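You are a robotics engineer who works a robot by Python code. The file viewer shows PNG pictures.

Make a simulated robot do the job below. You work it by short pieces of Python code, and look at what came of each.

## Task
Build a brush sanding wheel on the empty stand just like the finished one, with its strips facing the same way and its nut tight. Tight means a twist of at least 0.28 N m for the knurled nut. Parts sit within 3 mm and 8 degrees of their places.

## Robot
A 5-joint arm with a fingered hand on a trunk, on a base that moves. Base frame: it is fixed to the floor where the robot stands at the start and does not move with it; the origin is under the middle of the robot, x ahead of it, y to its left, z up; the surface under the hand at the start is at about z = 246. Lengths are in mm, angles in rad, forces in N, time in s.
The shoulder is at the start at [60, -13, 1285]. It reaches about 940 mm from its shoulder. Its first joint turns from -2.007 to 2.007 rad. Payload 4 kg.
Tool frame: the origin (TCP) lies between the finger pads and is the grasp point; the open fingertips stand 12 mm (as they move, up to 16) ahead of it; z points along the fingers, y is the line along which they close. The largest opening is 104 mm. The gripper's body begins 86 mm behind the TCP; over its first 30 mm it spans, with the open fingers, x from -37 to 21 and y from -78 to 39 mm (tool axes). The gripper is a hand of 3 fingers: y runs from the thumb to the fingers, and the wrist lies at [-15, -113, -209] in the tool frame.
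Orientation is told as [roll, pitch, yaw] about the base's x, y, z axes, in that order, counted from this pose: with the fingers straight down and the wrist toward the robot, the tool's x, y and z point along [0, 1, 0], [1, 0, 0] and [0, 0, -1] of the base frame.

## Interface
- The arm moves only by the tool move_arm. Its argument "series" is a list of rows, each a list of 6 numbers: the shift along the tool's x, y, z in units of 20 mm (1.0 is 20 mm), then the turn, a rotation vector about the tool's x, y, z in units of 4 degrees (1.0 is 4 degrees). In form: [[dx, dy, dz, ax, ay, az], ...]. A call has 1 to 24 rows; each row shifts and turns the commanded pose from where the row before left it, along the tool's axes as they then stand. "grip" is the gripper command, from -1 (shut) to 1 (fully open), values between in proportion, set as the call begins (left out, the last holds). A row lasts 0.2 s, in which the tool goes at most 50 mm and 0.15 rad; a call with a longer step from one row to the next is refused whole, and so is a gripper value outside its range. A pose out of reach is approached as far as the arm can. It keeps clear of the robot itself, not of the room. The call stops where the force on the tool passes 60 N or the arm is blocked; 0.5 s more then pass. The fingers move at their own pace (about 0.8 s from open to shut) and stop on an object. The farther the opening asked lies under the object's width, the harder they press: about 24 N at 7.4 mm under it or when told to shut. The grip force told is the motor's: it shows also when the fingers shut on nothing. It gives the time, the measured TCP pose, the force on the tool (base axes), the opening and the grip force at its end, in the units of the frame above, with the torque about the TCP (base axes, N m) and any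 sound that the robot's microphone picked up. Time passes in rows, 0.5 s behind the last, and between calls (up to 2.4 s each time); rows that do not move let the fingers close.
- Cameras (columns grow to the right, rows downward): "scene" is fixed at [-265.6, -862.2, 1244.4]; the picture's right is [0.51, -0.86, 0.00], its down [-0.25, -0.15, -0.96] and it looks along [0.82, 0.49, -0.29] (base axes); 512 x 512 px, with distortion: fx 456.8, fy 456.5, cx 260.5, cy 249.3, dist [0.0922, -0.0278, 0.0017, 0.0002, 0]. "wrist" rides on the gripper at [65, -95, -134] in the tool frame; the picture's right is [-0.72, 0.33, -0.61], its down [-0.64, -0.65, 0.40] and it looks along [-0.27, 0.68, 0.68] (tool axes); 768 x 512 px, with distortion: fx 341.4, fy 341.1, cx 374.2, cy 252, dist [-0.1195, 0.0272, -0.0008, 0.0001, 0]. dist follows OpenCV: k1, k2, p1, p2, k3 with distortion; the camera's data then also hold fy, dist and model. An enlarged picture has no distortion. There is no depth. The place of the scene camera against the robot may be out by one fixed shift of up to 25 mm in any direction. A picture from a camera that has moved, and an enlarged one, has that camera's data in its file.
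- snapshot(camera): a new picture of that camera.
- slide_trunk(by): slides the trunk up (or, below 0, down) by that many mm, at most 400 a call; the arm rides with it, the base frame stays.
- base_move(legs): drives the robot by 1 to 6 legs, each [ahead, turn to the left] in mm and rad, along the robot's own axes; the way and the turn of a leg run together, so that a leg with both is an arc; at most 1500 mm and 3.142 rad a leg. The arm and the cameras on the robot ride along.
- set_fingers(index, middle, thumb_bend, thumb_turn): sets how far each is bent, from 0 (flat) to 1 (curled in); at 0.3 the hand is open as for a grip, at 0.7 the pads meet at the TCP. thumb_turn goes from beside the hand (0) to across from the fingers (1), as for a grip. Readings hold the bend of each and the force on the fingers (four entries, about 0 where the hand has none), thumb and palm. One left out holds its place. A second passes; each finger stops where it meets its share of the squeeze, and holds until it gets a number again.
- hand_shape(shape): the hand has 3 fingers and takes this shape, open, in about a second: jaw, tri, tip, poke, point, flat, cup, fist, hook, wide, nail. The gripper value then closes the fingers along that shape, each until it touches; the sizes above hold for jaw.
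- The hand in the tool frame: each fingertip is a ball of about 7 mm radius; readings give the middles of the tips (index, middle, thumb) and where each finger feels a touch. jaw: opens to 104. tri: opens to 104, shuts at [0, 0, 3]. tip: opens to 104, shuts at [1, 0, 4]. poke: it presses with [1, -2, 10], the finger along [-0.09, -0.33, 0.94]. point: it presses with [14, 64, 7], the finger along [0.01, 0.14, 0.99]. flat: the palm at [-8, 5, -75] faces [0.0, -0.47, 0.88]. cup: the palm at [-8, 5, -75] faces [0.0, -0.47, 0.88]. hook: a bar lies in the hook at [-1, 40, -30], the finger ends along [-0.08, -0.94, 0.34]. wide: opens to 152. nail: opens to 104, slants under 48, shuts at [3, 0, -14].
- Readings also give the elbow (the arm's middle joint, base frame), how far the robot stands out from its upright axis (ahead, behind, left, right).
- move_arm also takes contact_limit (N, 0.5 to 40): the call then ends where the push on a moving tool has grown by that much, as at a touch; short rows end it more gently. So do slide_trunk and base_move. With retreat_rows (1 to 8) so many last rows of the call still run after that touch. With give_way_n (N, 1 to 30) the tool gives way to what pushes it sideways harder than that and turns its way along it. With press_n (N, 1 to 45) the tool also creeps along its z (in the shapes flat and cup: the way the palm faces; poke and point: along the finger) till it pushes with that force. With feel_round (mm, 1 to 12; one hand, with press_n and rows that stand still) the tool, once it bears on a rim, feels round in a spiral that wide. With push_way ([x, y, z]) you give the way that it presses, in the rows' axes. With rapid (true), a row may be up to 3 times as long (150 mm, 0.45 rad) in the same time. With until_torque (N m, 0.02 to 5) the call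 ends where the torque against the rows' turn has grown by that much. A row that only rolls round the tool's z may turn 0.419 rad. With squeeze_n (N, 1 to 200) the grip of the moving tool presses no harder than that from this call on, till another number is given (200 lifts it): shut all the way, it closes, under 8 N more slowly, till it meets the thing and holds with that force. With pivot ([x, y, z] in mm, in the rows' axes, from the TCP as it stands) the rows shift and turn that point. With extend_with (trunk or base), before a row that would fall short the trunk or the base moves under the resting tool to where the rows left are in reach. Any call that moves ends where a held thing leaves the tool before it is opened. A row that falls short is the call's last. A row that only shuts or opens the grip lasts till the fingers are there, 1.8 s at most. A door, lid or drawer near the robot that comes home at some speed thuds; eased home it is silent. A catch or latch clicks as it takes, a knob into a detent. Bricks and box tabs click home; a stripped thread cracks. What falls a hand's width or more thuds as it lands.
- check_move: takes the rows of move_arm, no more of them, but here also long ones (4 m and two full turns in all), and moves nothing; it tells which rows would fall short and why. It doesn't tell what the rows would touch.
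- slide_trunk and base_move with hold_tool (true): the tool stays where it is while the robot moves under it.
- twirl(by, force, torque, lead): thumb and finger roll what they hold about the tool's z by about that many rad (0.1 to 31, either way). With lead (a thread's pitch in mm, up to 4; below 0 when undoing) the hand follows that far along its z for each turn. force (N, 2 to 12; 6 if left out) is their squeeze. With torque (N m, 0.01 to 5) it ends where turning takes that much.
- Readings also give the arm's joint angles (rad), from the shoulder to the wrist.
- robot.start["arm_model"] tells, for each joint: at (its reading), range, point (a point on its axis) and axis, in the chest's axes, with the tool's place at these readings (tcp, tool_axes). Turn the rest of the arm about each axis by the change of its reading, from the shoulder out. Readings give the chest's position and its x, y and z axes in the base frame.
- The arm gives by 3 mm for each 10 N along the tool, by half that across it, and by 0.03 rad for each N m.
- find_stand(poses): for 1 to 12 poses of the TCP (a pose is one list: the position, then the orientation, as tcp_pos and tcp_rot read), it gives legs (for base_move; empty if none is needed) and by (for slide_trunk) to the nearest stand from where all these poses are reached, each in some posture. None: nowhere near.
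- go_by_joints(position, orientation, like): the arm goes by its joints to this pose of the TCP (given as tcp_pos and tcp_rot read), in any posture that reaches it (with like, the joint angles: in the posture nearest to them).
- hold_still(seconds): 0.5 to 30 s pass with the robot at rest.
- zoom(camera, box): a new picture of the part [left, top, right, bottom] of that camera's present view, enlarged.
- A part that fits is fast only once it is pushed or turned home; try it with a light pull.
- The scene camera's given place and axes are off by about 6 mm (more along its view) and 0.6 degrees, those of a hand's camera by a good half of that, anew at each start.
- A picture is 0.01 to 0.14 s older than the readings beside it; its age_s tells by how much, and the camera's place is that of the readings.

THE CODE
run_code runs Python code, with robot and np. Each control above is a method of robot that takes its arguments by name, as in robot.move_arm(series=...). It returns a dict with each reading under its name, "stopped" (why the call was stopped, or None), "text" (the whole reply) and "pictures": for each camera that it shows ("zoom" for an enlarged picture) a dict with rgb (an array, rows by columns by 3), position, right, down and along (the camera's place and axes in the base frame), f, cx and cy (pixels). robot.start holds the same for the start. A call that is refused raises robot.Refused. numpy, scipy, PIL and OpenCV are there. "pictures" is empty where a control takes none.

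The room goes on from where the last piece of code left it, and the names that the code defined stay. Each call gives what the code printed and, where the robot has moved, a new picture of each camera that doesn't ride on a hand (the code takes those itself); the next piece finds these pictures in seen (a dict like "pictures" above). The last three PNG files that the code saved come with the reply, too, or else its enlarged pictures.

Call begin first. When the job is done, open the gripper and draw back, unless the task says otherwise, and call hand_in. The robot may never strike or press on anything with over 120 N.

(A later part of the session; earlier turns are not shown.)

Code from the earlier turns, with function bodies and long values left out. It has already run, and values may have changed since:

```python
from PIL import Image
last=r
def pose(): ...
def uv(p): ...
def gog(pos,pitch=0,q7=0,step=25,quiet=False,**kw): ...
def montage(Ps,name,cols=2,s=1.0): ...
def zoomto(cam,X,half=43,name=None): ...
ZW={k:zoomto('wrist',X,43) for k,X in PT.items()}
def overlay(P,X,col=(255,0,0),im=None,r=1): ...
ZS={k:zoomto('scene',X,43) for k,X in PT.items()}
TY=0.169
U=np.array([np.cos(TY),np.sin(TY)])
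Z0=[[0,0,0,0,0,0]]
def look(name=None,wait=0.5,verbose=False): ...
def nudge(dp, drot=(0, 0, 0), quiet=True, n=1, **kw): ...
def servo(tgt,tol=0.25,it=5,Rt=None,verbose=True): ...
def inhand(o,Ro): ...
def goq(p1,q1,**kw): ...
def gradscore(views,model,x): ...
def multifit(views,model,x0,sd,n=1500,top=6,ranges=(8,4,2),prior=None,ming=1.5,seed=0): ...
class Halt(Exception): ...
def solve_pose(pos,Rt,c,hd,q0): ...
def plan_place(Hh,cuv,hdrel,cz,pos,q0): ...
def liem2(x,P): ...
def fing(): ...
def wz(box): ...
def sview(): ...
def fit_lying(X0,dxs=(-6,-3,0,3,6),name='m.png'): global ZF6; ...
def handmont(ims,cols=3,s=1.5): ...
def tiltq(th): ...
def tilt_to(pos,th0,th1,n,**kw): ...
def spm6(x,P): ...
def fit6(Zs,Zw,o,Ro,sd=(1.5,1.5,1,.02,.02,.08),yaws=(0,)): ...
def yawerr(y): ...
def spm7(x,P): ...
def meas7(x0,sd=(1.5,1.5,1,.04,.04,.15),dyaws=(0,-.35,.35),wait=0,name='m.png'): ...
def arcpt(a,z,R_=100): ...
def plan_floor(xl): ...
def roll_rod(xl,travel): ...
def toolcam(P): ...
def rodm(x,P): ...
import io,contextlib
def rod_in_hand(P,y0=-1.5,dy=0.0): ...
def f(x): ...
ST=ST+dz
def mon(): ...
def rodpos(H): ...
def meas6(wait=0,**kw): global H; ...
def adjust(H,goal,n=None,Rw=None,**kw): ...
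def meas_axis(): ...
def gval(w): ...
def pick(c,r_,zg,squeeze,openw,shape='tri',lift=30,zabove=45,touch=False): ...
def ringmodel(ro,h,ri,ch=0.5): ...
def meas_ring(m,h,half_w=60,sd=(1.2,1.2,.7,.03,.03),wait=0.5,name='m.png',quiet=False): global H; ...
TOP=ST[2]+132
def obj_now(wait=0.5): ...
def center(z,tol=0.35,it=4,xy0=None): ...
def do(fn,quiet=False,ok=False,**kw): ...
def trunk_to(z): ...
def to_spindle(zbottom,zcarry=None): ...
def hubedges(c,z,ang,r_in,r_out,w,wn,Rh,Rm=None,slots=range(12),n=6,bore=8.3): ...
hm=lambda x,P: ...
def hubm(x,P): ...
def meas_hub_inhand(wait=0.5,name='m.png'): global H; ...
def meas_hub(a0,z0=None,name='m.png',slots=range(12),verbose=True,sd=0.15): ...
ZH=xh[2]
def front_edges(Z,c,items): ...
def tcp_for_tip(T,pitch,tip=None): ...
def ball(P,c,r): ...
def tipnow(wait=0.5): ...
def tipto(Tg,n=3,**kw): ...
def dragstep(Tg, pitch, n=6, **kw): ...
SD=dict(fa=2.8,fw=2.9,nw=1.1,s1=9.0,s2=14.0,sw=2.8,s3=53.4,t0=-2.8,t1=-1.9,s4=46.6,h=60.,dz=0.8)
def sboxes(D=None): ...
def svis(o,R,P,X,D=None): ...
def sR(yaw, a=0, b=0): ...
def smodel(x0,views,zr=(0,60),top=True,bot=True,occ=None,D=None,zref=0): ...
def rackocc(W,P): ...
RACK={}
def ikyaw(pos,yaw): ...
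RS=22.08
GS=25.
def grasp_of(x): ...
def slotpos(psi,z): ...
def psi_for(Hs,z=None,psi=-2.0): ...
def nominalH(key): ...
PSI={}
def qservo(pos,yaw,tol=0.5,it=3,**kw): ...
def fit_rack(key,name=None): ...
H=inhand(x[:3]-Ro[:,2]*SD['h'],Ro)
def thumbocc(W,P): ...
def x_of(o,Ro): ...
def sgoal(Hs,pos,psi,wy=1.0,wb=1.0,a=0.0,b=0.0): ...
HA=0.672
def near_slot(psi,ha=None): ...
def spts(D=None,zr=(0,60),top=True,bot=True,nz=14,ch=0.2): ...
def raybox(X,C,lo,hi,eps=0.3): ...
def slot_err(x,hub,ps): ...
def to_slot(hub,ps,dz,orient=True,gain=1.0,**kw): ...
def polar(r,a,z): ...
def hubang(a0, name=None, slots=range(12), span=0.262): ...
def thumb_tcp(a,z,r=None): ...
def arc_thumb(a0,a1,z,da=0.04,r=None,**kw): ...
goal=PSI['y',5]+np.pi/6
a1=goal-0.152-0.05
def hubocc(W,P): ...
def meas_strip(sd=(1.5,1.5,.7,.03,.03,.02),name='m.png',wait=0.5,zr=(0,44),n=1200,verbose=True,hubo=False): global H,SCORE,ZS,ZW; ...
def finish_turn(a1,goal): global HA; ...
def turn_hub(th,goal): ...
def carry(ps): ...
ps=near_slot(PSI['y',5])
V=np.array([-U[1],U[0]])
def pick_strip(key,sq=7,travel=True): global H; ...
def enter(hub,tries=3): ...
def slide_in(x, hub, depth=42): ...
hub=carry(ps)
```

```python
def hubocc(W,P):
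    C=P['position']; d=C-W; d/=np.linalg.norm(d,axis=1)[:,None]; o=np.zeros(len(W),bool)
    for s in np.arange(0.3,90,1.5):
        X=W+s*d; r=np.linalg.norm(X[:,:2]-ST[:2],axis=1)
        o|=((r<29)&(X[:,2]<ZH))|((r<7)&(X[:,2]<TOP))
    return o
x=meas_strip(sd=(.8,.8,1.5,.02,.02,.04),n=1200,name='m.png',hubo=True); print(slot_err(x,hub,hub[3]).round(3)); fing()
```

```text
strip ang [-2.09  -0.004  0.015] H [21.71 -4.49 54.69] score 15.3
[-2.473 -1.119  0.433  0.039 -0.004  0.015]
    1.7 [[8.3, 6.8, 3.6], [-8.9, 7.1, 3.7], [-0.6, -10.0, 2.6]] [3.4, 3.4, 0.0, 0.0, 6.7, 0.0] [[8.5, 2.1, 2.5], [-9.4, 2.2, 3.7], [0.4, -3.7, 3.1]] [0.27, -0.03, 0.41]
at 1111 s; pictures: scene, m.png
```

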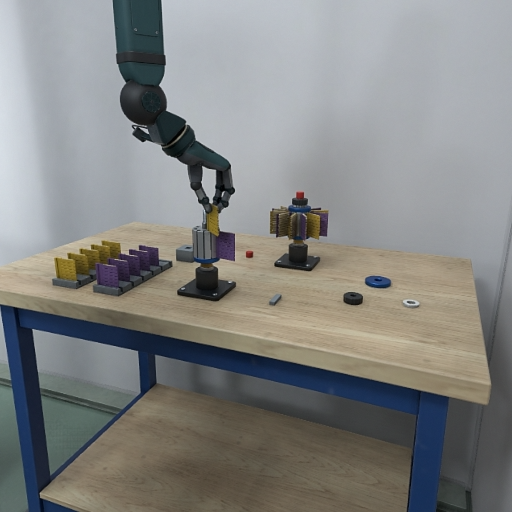

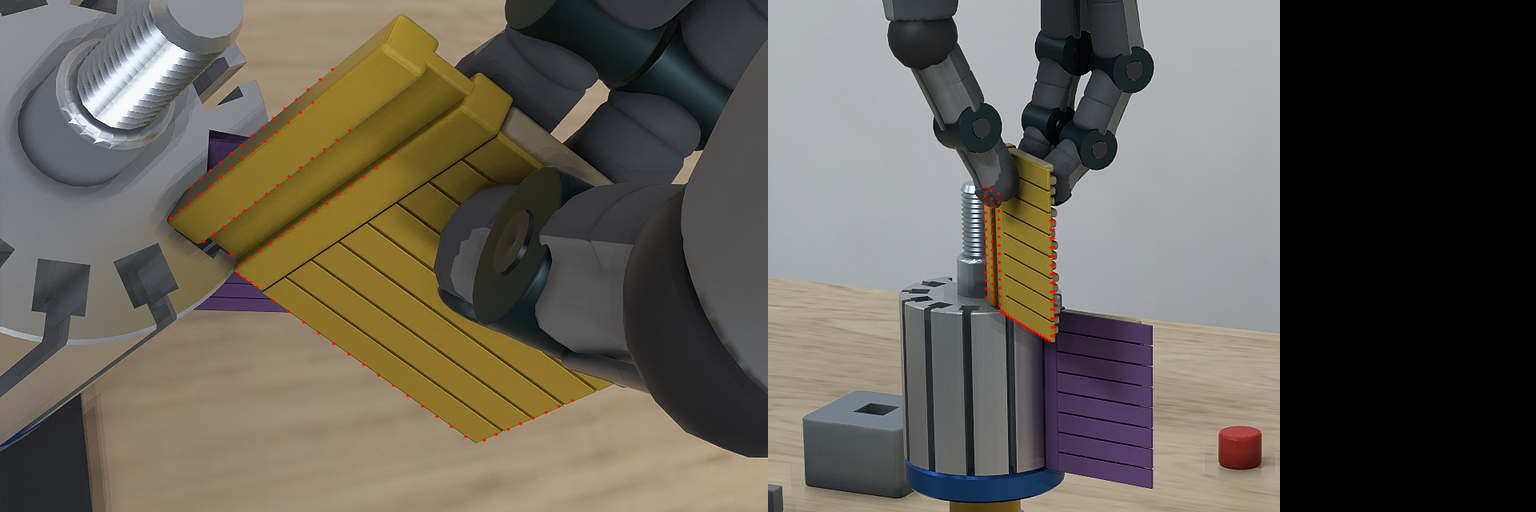

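```python
def enter(hub,tries=4,first=True):
    ps=hub[3]
    for k in range(tries):
        if first or k: to_slot(hub,ps,4,contact_limit=2)
        for i in range(8):
            x=meas_strip(sd=(1,1,.6,.025,.02,.025),n=900,name='zb.png',verbose=False,wait=0); e=slot_err(x,hub,ps); print('   ',last['time_s'],e.round(3),round(SCORE,1))
            assert SCORE>8
            if np.abs(e[:2]).max()<(0.35 if i<2 else 0.5) and e[2]<4.5: break
            big=(abs(e[3])>0.07 or abs(e[5])>0.06 or abs(e[4])>0.05)
            to_slot(hub,ps,2.6,orient=big and i<4,gain=0.85,contact_limit=2,ok=True)
        r=nudge([0,0,-(e[2]+4.5)],n=3,contact_limit=2,ok=True)
        x=meas_strip(sd=(1,1,1.5,.02,.02,.04),n=1500,name='m.png',verbose=False,hubo=True); e=slot_err(x,hub,ps); print('   after',e.round(3),round(SCORE,1),bool(r['stopped']),last['mean force'])
        if e[2]<-1.5 and np.abs(e[:2]).max()<1.2: return x
        nudge([0,0,6],n=3); meas_strip(sd=(1.5,1.5,1.5,.03,.03,.04),name='m.png')
    raise Halt('no entry')
nudge([0,0,4],n=2); meas_strip(name=None)
x=enter(hub)
```

```text
strip ang [-2.093 -0.003 -0.001] H [20.78 -4.19 55.05] score 15.2
    1113.4 [-0.568 -0.764  3.838  0.019  0.002  0.013] 15.0
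    1113.9 [-0.227  0.404  3.35   0.017  0.004  0.012] 15.1
    1114.4 [ 0.693 -0.326  2.469  0.018 -0.004  0.014] 15.0
    1114.8 [0.75  0.191 1.95  0.015 0.012 0.009] 15.2
    1115.5 [-0.567  2.15   2.768  0.014  0.055  0.012] 15.1
    1116.0 [-0.198  1.24   2.392  0.014  0.047  0.014] 14.9
    1116.5 [0.286 0.224 2.821 0.012 0.063 0.009] 15.2
   after [-0.306 -0.552 -4.721  0.015  0.057  0.012] 15.1 False [-0.19, -0.27, -0.25]
at 1118 s; pictures: scene, zb.png, m.png
```

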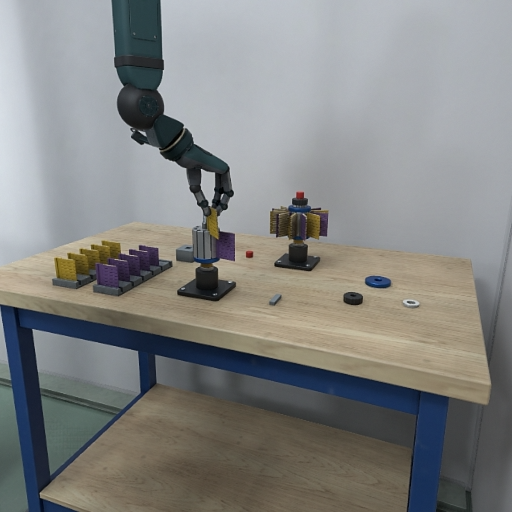

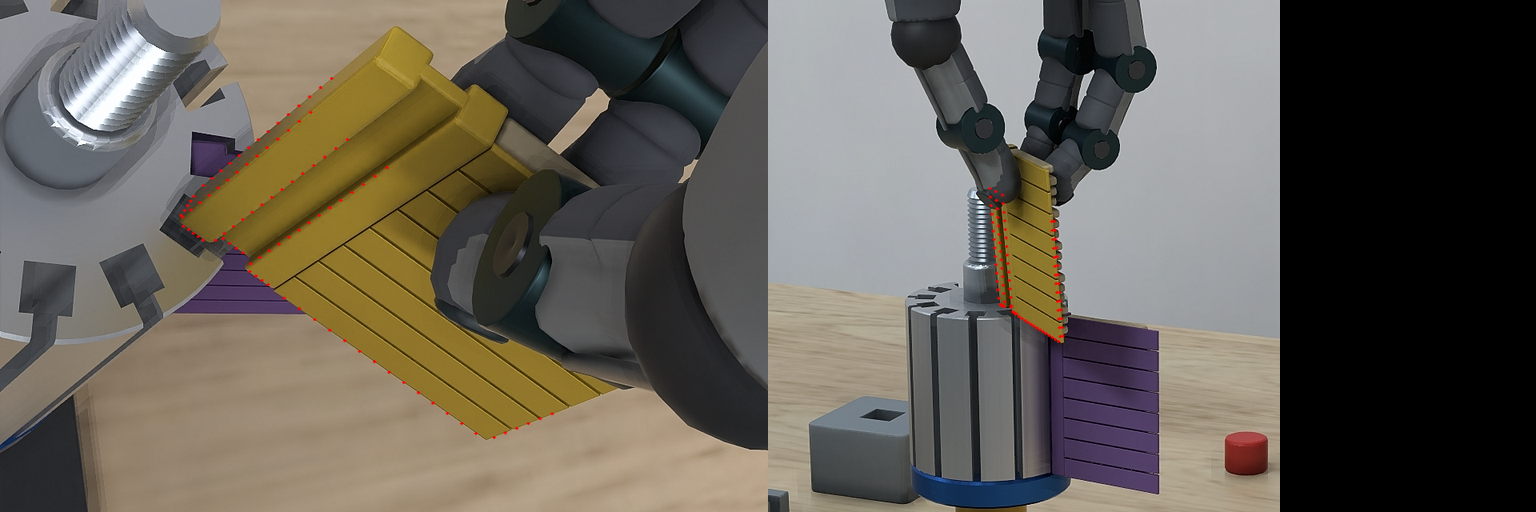

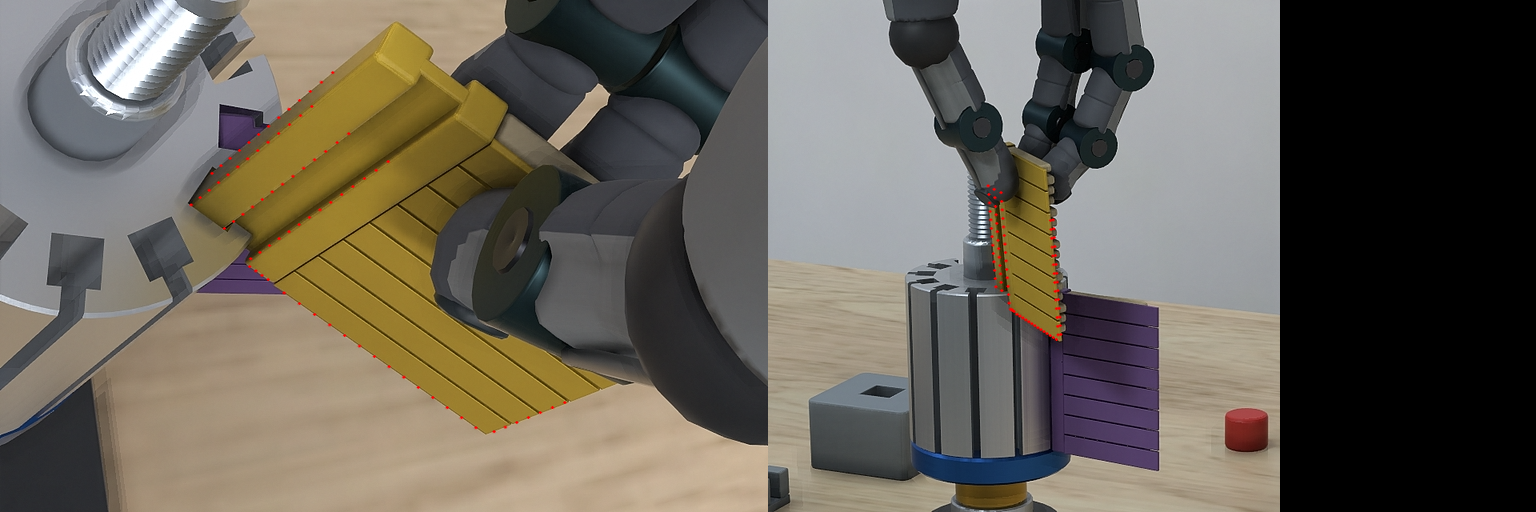

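```python
ps=hub[3]; Ro=sR(*x[3:]); pin=x[:3]+Ro@[GS,0,SD['h']-8]
want=hub[:2]+(RS+GS)*np.array([np.cos(ps),np.sin(ps)]); d=want-pin[:2]; print(d)
nudge(np.r_[d*0.8,-12],n=7,contact_limit=3.5); nudge(np.r_[d*0.2,-14],n=6,contact_limit=3.5)
def watch(n=10):
    for i in range(n):
        do('hold_still',quiet=True,seconds=0.7); print(last['time_s'],last['fingertips'],last['bend'],np.round(last['finger forces'],1)[[0,1,4]])
watch(8)
print('position grip'); do('move_arm',quiet=True,series=Z0*4,grip=gval(3.5),squeeze_n=200); watch(10)
```

```text
[ 2.8   -1.347]
1121.9 [[8.3, 6.8, 3.6], [-8.9, 7.1, 3.7], [-0.6, -10.0, 2.6]] [0.7, 0.7, 0.7, 1.0] [3.6 3.4 7. ]
1122.6 [[8.3, 6.8, 3.6], [-8.9, 7.1, 3.7], [-0.6, -10.0, 2.6]] [0.7, 0.7, 0.7, 1.0] [3.6 3.4 6.8]
1123.3 [[8.8, 6.8, 3.7], [-8.9, 7.1, 3.7], [0.8, -9.3, 3.3]] [0.69, 0.7, 0.7, 1.0] [3.5 3.5 6.8]
1124.0 [[8.8, 6.8, 3.7], [-8.9, 7.1, 3.7], [0.8, -9.3, 3.3]] [0.69, 0.7, 0.7, 1.0] [3.4 3.5 6.8]
1124.7 [[8.8, 6.8, 3.7], [-8.9, 7.1, 3.7], [0.8, -9.3, 3.3]] [0.69, 0.7, 0.7, 1.0] [3.5 3.5 6.8]
1125.4 [[8.8, 6.8, 3.7], [-8.9, 7.1, 3.7], [0.8, -9.3, 3.3]] [0.69, 0.7, 0.7, 1.0] [3.5 3.5 6.9]
1126.1 [[8.8, 6.8, 3.7], [-8.2, 7.2, 5.2], [0.8, -9.3, 3.3]] [0.69, 0.69, 0.7, 1.0] [3.4 2.9 6.6]
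1126.8 [[8.8, 6.8, 3.7], [-8.2, 7.2, 5.2], [0.8, -9.3, 3.3]] [0.69, 0.69, 0.7, 1.0] [3.6 3.1 6.5]
position grip
1128.7 [[9.3, 8.7, 4.1], [-7.9, 9.3, 3.2], [0.5, -11.0, 3.2]] [0.69, 0.68, 0.69, 1.0] [0.  0.  0.1]
1129.4 [[9.3, 8.7, 4.1], [-7.9, 9.3, 3.2], [0.5, -11.0, 3.2]] [0.69, 0.68, 0.69, 1.0] [0.1 0.  0. ]
1130.1 [[9.3, 8.7, 4.1], [-7.9, 9.3, 3.2], [0.5, -11.0, 3.2]] [0.69, 0.68, 0.69, 1.0] [0.1 0.  0. ]
1130.8 [[9.3, 8.7, 4.1], [-7.9, 9.3, 3.2], [0.5, -11.0, 3.2]] [0.69, 0.68, 0.69, 1.0] [0.  0.  0.1]
1131.5 [[9.3, 8.7, 4.1], [-7.9, 9.3, 3.2], [0.5, -11.0, 3.2]] [0.69, 0.68, 0.69, 1.0] [0.  0.  0.1]
1132.2 [[9.3, 8.7, 4.1], [-7.9, 9.3, 3.2], [0.5, -11.0, 3.2]] [0.69, 0.68, 0.69, 1.0] [0.  0.  0.1]
1132.9 [[9.3, 8.7, 4.1], [-7.9, 9.3, 3.2], [0.5, -11.0, 3.2]] [0.69, 0.68, 0.69, 1.0] [0.1 0.1 0.1]
1133.6 [[9.3, 8.7, 4.1], [-7.9, 9.3, 3.2], [0.5, -11.0, 3.2]] [0.69, 0.68, 0.69, 1.0] [0.1 0.  0.1]
1134.3 [[9.3, 8.7, 4.1], [-7.9, 9.3, 3.2], [0.5, -11.0, 3.2]] [0.69, 0.68, 0.69, 1.0] [0.  0.1 0. ]
1135.0 [[9.3, 8.7, 4.1], [-7.9, 9.3, 3.2], [0.5, -11.0, 3.2]] [0.69, 0.68, 0.69, 1.0] [0.1 0.  0. ]
at 1135 s; pictures: scene
```

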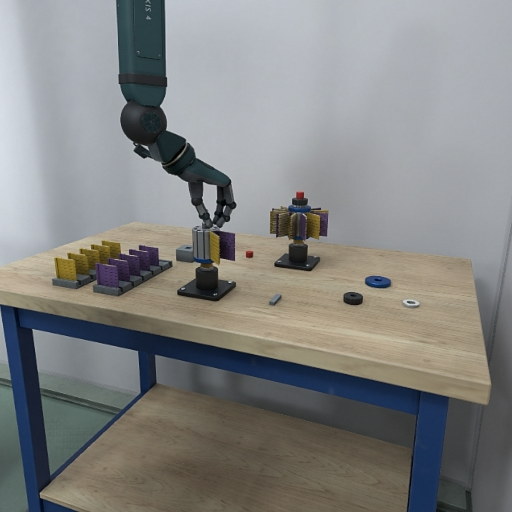

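```python
do('move_arm',quiet=True,series=Z0*3,grip=gval(16)); nudge([0,0,10],n=2); look()
hub=hubang(ps,span=0.15,name='m2.png'); DONE=[('p',5),('y',5)]
key=('p',4)
turn_hub(hub[3],PSI[key]+np.pi/6)
ps=near_slot(PSI[key]); print(ps,PSI[key])
pick_strip(key); hub=carry(ps); x=enter(hub)
```

```text
hub off [0.12 0.14] top 142.16 ang -2.116 score 7.6
  hub off [ 0.2  -0.09] top 142.12 ang -1.39 score 5.8
-1.9135336507122385 -1.9046949741870993
rack fit shift [ 0.09 -0.13]
  strip ang [-1.514  0.052 -0.015] H [28.43  4.52 53.38] score 14.4
  strip ang [-1.941 -0.008 -0.036] H [29.3   4.31 53.25] score 15.1
  hub off [ 0.13 -0.22] top 142.18 ang -1.92 score 7.3
  at slot [-1.122 -0.328 15.719 -0.021 -0.008 -0.036]
    1187.5 [ 0.362 -0.85   3.713 -0.022 -0.003 -0.04 ] 14.7
    1188.2 [ 0.115  0.363  2.715 -0.023 -0.009 -0.039] 14.8
    1188.6 [ 0.144  0.141  3.148 -0.022 -0.006 -0.039] 14.7
   after [-0.136 -0.005 -3.784 -0.021 -0.015 -0.036] 15.2 False [-0.04, 0.08, -0.42]
at 1190 s; pictures: scene, za.png, zb.png, m.png
```

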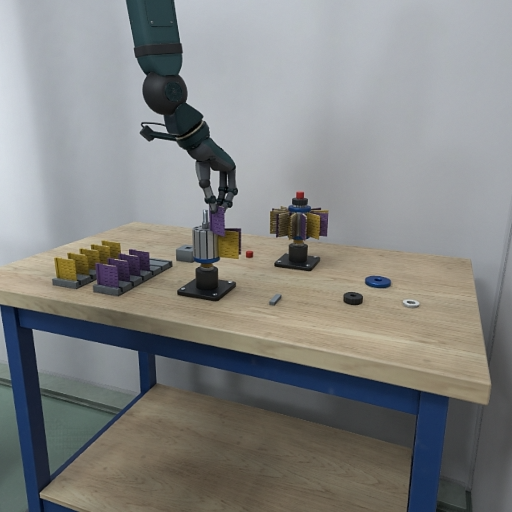

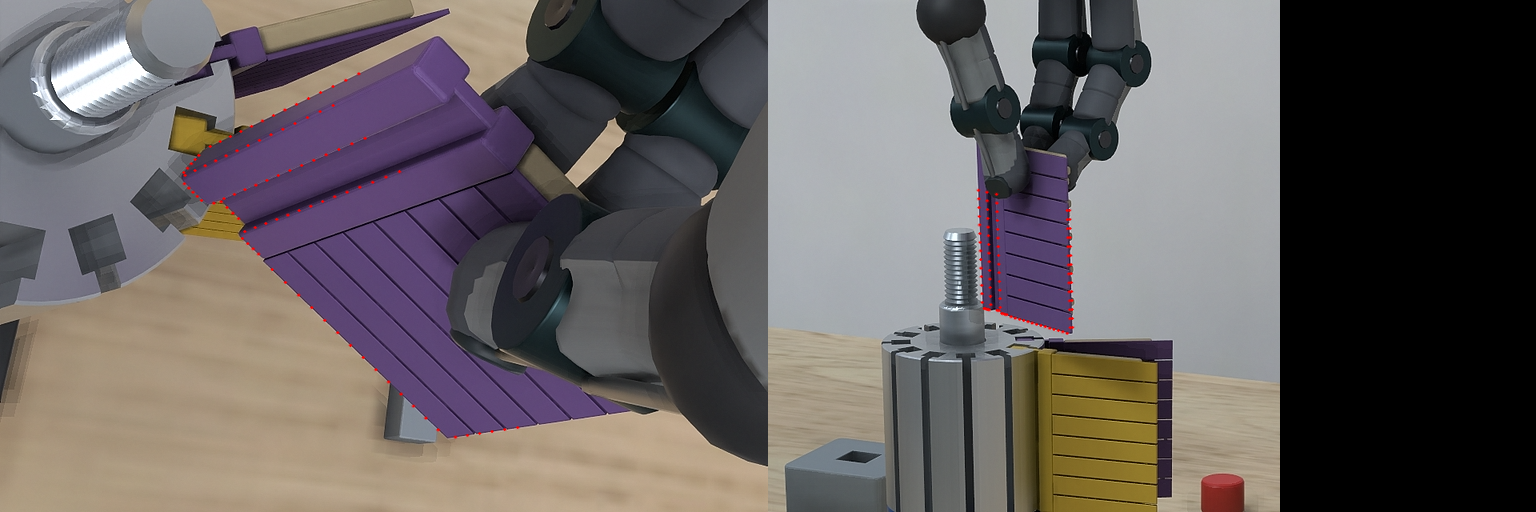

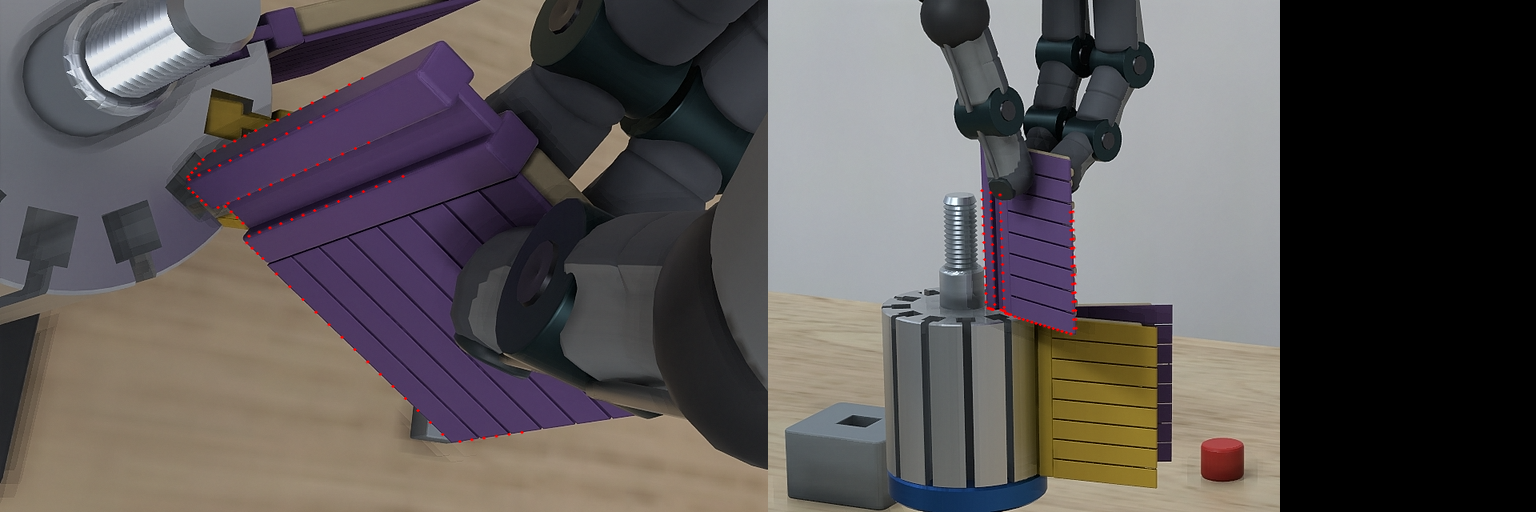

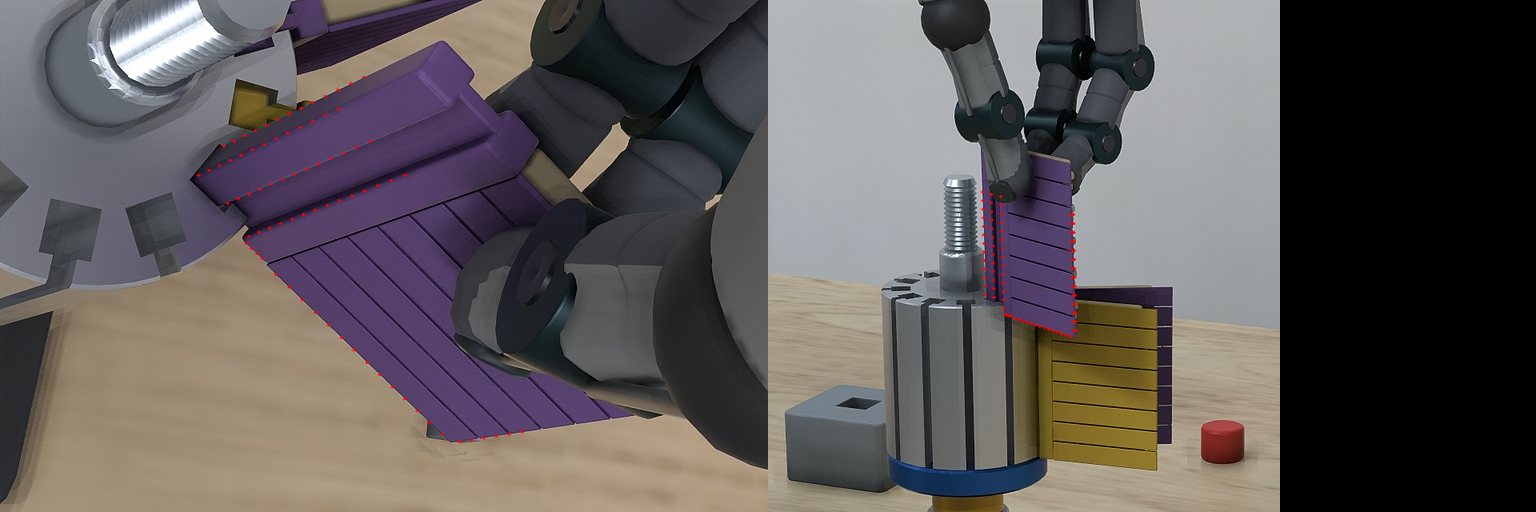

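```python
def nextstrip(key):
    global ps,hub,x
    h0=hubang(hub[3],span=0.15)
    turn_hub(h0[3],PSI[key]+np.pi/6)
    ps=near_slot(PSI[key]); assert abs(ps-PSI[key])<0.06
    pick_strip(key); hub=carry(ps); x=enter(hub)
    slide_in(x,hub); DONE.append(key)
slide_in(x,hub); DONE.append(key)
Image.open('m2.png').save('m3.png')
nextstrip(('y',4))
Image.open('m3.png').save('m3.png'); Image.open('m2.png').save('m2.png')
```

```text
pinch shift [-0.94 -1.78] dz -38.2
   tcp over hub 13.5 [0.02, -0.11, 0.02]
  hub off [0.05 0.15] top 142.16 ang -1.912 score 7.5
  hub off [ 0.13 -0.09] top 142.1 ang -1.642 score 6.6
  hub off [0.08 0.03] top 142.08 ang -1.623 score 6.6
  hub off [0.23 0.04] top 142.09 ang -1.588 score 6.4
rack fit shift [-0.05 -0.06]
  strip ang [-1.258 -0.004  0.006] H [20.76 -5.19 56.6 ] score 15.0
  strip ang [-2.1   -0.037  0.057] H [19.9  -4.45 56.82] score 15.2
  hub off [-0.05 -0.12] top 142.15 ang -2.117 score 7.5
  at slot [ 0.39  -0.334 15.969  0.016 -0.037  0.057]
    1256.2 [-0.414 -0.895  4.08   0.028 -0.009  0.054] 15.2
    1256.9 [ 0.267  0.334  2.547  0.026 -0.004  0.052] 15.1
   after [-0.331 -0.126 -3.602  0.031 -0.011  0.064] 15.2 False [0.11, 0.11, -0.09]
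   pinch shift [0.37 3.16] dz -38.4
   tcp over hub 10.7 [0.68, -0.47, 0.0]
at 1266 s; pictures: scene, m.png, m3.png, m2.png
```

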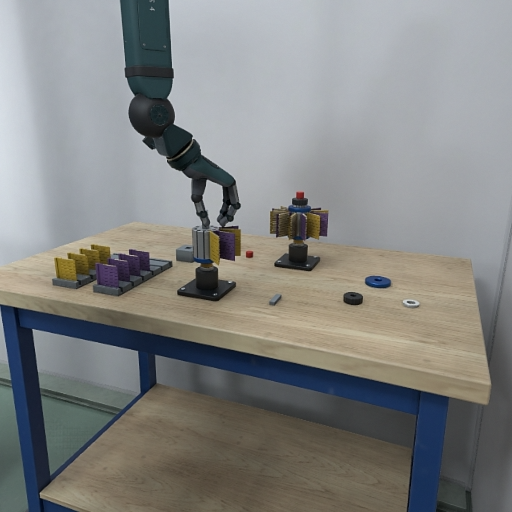

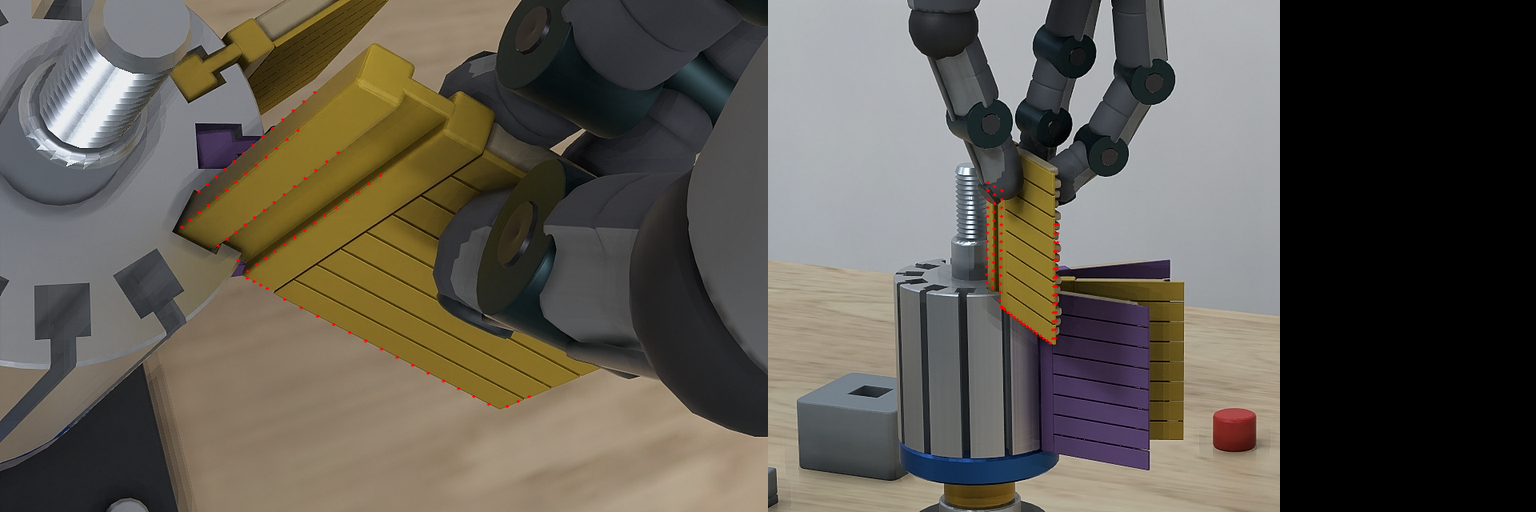

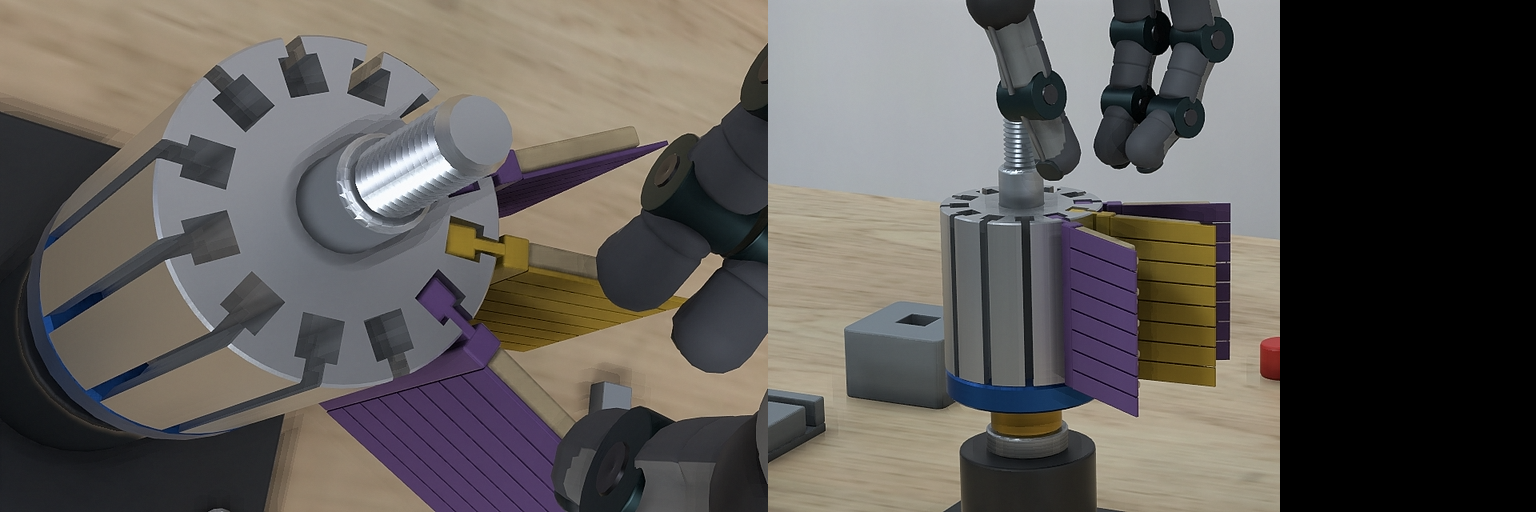

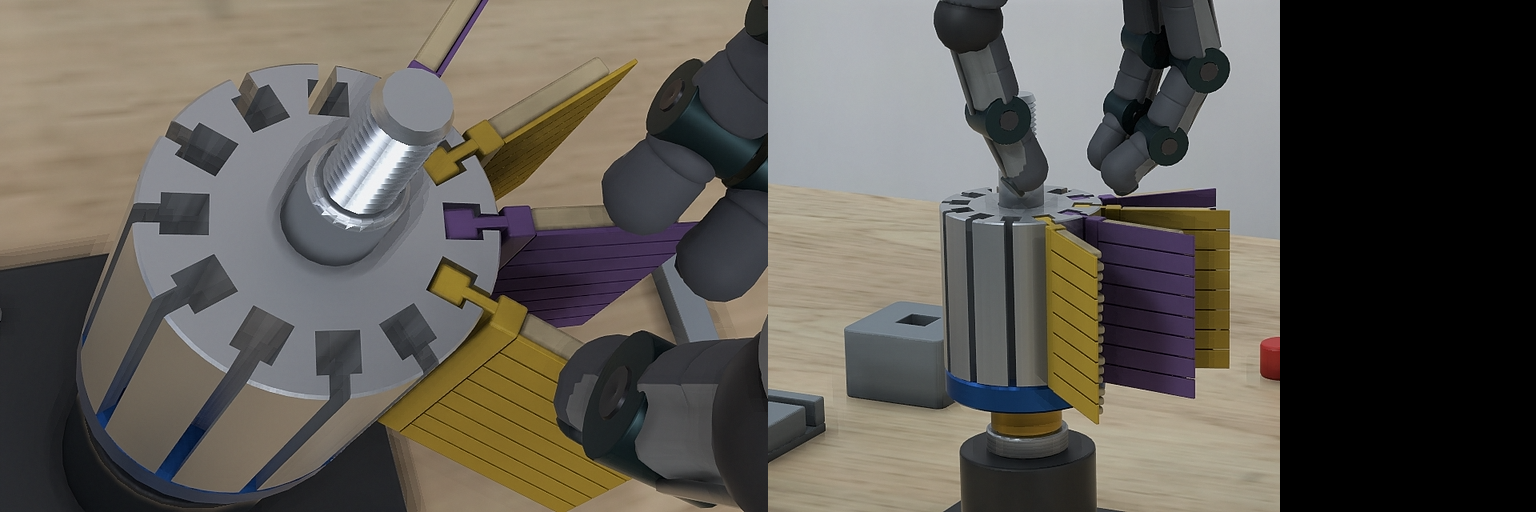

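```python
def nextstrip(key):
    global ps,hub,x
    h0=hubang(hub[3],span=0.15)
    turn_hub(h0[3],PSI[key]+np.pi/6)
    ps=near_slot(PSI[key]); assert abs(ps-PSI[key])<0.06
    pick_strip(key); hub=carry(ps); x=enter(hub)
    slide_in(x,hub,depth=37); DONE.append(key)
nextstrip(('p',3))
```

```text
hub off [-0.28  0.22] top 142.18 ang -2.118 score 7.4
zoom pose differs [ 0.1 -0.1  0.1]
  hub off [ 0.21 -0.04] top 142.1 ang -1.404 score 5.7
zoom pose differs [ 0.  -0.1  0.1]
  hub off [ 0.23 -0.05] top 142.1 ang -1.377 score 5.7
rack fit shift [ 0.04 -0.17]
  strip ang [-1.322 -0.043  0.027] H [30.45 -6.32 51.82] score 14.5
  strip ang [-1.901 -0.01   0.034] H [29.83 -5.17 53.25] score 14.8
  hub off [ 0.11 -0.22] top 142.18 ang -1.903 score 7.4
  at slot [ 0.361  0.536 15.324  0.002 -0.01   0.034]
    1327.1 [-0.043 -0.198  3.219  0.018  0.004  0.02 ] 14.6
   after [-0.423  0.038 -3.827  0.019 -0.005  0.026] 14.8 False [-0.44, -0.17, -0.48]
   pinch shift [-0.46  1.09] dz -33.2
   tcp over hub 17.4 [0.39, 0.41, 0.1]
at 1336 s; pictures: scene, zb.png, m.png, m2.png
```

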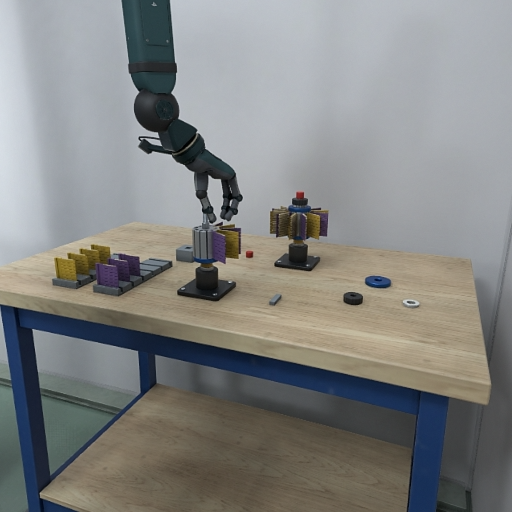

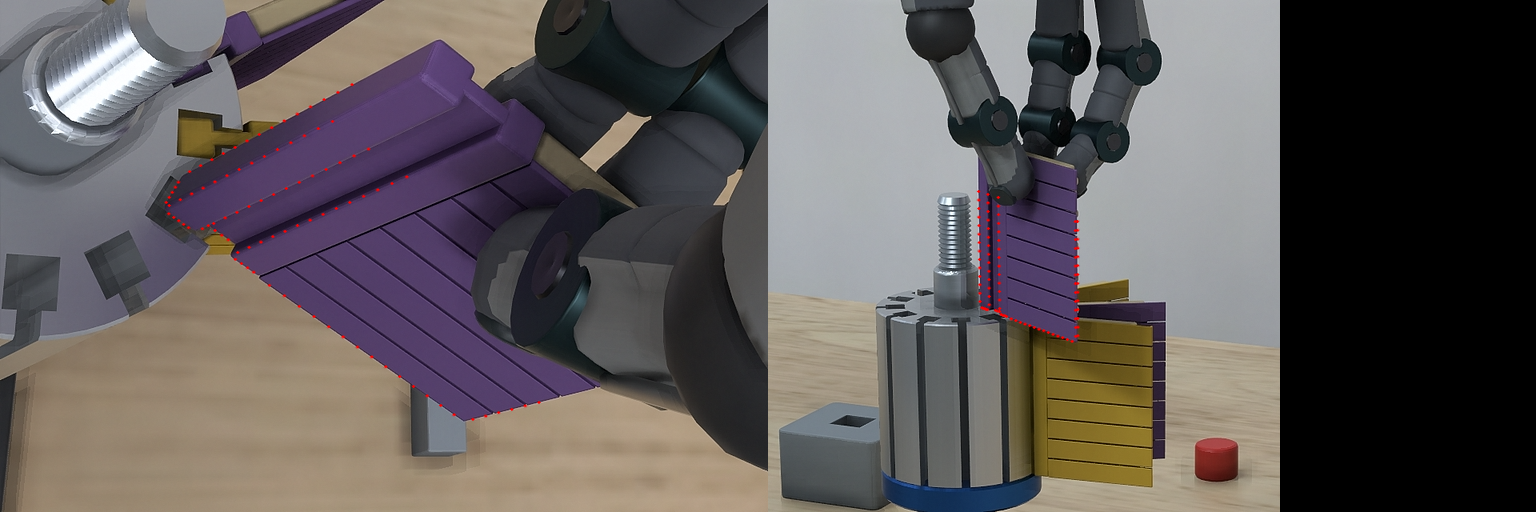

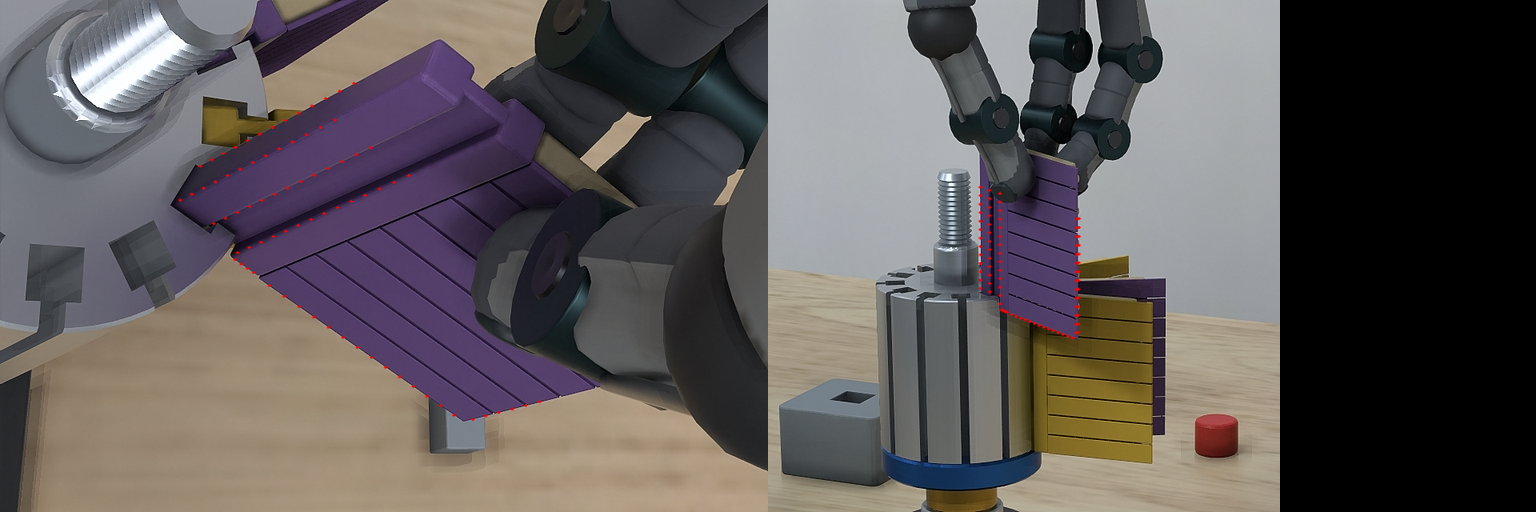

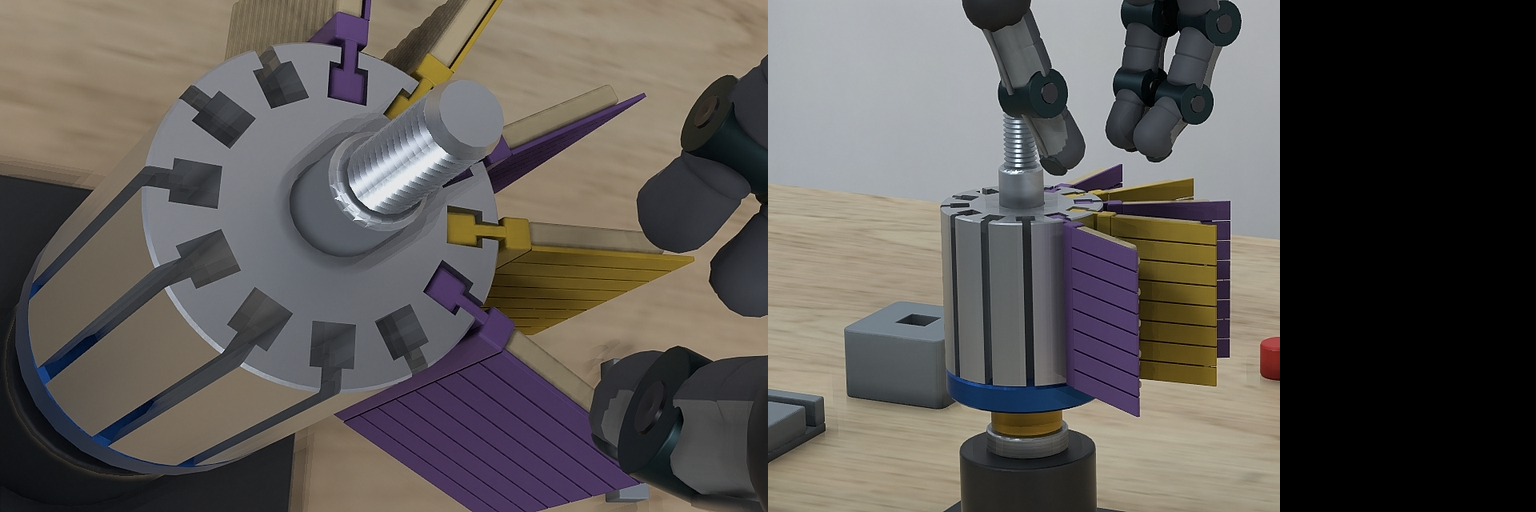

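```python
nextstrip(('y',3))
import os
for f in ('za.png','zb.png','m.png'):
    os.replace(f,'/tmp/'+f.replace('.png','.bak')) if os.path.exists(f) else None
```

```text
hub off [0.22 0.03] top 142.16 ang -1.906 score 7.5
  hub off [ 0.23 -0.04] top 142.1 ang -1.653 score 6.8
zoom pose differs [-0.3  0.3  1.4]
  hub off [-0.51 -0.46] top 142.28 ang -1.63 score 6.7
  hub off [ 0.24 -0.01] top 142.09 ang -1.58 score 6.7
rack fit shift [-0.09 -0.13]
  strip ang [-1.437 -0.025  0.01 ] H [21.14 -1.74 56.29] score 15.2
  strip ang [-2.101 -0.059 -0.014] H [21.5  -3.79 55.99] score 15.5
  hub off [ 0.16 -0.15] top 142.15 ang -2.104 score 7.2
  at slot [-0.777 -3.311 15.42   0.002 -0.059 -0.014]
    1385.7 [ 0.117  1.933  3.576 -0.05   0.035 -0.018] 15.4
    1386.2 [-0.299  0.021  2.513 -0.051  0.037 -0.017] 15.3
   after [-0.073 -0.377 -4.218 -0.038  0.024 -0.026] 15.5 False [-0.2, -0.29, 0.1]
   pinch shift [ 1.43 -2.56] dz -32.8
   tcp over hub 17.5 [0.47, 0.25, -0.31]
at 1395 s; pictures: scene, m2.png
```

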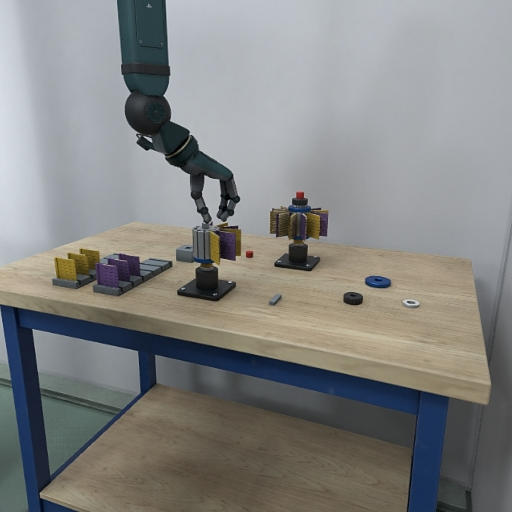

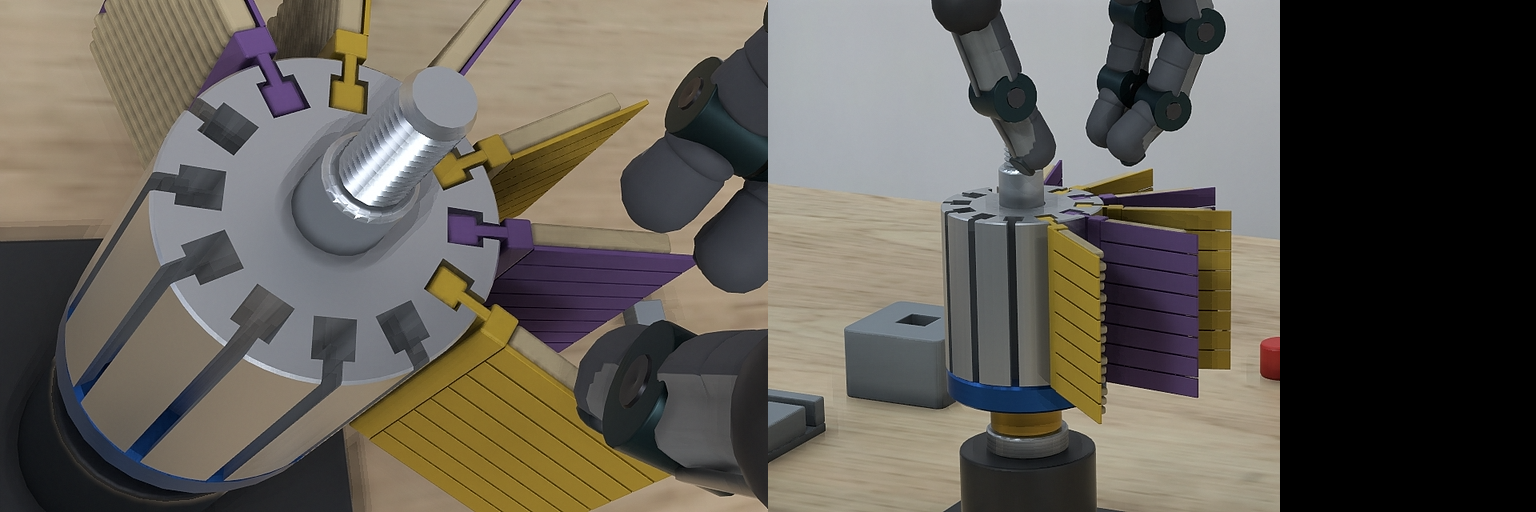

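```python
def tidy():
    for f in ('za.png','zb.png','m.png'):
        if os.path.exists(f): os.replace(f,'/tmp/'+f.replace('.png','.bak'))
nextstrip(('p',2)); tidy()
```

```text
hub off [ 0.08 -0.16] top 142.15 ang -2.101 score 7.5
  hub off [ 0.25 -0.14] top 142.13 ang -1.382 score 5.7
  hub off [ 0.22 -0.02] top 142.1 ang -1.375 score 5.6
rack fit shift [-0.06 -0.24]
  strip ang [-1.424 -0.029  0.005] H [29.83 -1.09 51.95] score 14.5
  strip ang [-1.907 -0.022 -0.001] H [29.71 -1.42 52.04] score 14.6
  hub off [ 0.17 -0.32] top 142.18 ang -1.902 score 7.3
  at slot [ 0.098 -3.026 15.478 -0.006 -0.022 -0.001]
    1441.4 [-0.44   0.517  3.923  0.     0.008  0.002] 14.5
    1441.9 [ 0.38   0.07   3.648 -0.001  0.006  0.004] 14.8
    1442.6 [-0.372  0.408  2.363 -0.     0.003  0.007] 14.8
   after [-0.24  -0.094 -4.859  0.002 -0.001  0.007] 15.0 False [-0.03, 0.32, 0.15]
   pinch shift [0.06 0.13] dz -32.1
   tcp over hub 18.4 [0.11, 0.41, -0.18]
at 1452 s; pictures: scene, m2.png
```

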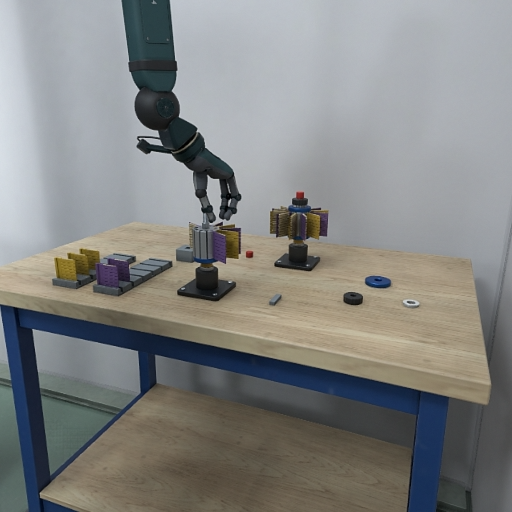

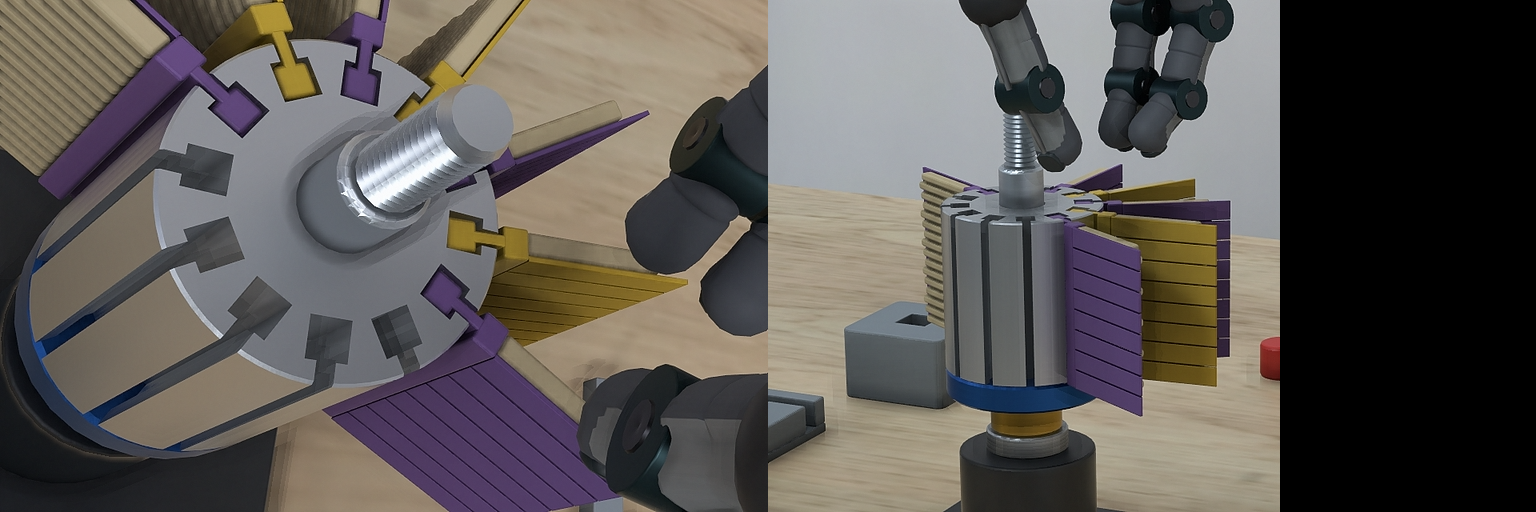

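```python
nextstrip(('y',2)); tidy()
```

```text
hub off [ 0.12 -0.13] top 142.16 ang -1.909 score 7.6
zoom pose differs [0.  0.  0.1]
  hub off [ 0.26 -0.04] top 142.09 ang -1.67 score 6.8
zoom pose differs [0.  0.  0.2]
  hub off [0.36 0.11] top 142.06 ang -1.62 score 6.7
rack fit shift [-0.17 -0.21]
  strip ang [-1.394  0.035 -0.056] H [16.75 -0.04 58.32] score 10.8
  strip ang [-2.099  0.001 -0.037] H [16.9  -2.08 59.33] score 12.6
  hub off [ 0.15 -0.02] top 142.17 ang -2.148 score 7.3
  at slot [ 0.45  -2.299 14.755  0.049  0.001 -0.037]
    1494.7 [-2.145 -3.802  7.858  0.035 -0.107  0.06 ] 15.1
    1496.2 [-0.425  0.384  2.59   0.044  0.005  0.06 ] 15.2
    1496.8 [-0.784 -0.714  2.543  0.047 -0.003  0.064] 15.2
    1497.4 [ 0.454  0.334  2.608  0.03  -0.001  0.064] 15.0
EXTRA move_arm {'stopped in row 3': "the force on the tool changed by as much as was asked; the commanded pose now lies on the row's line, as far along as the tool got"}
   after [0.077 0.423 0.8   0.032 0.01  0.073] 15.2 True [-0.22, -0.41, 1.06]
  strip ang [-2.127  0.009  0.065] H [20.05 -6.46 55.82] score 15.1
    1501.8 [-0.901  0.011  4.547  0.036 -0.008  0.057] 15.0
    1502.5 [-0.026 -0.151  3.063  0.035 -0.004  0.055] 15.1
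   after [-0.408 -0.233 -5.034  0.037 -0.005  0.057] 15.2 False [-0.14, -0.09, -0.29]
   pinch shift [0.47 2.61] dz -32.0
   tcp over hub 15.8 [0.45, 0.29, 0.03]
at 1512 s; pictures: scene, m2.png
```

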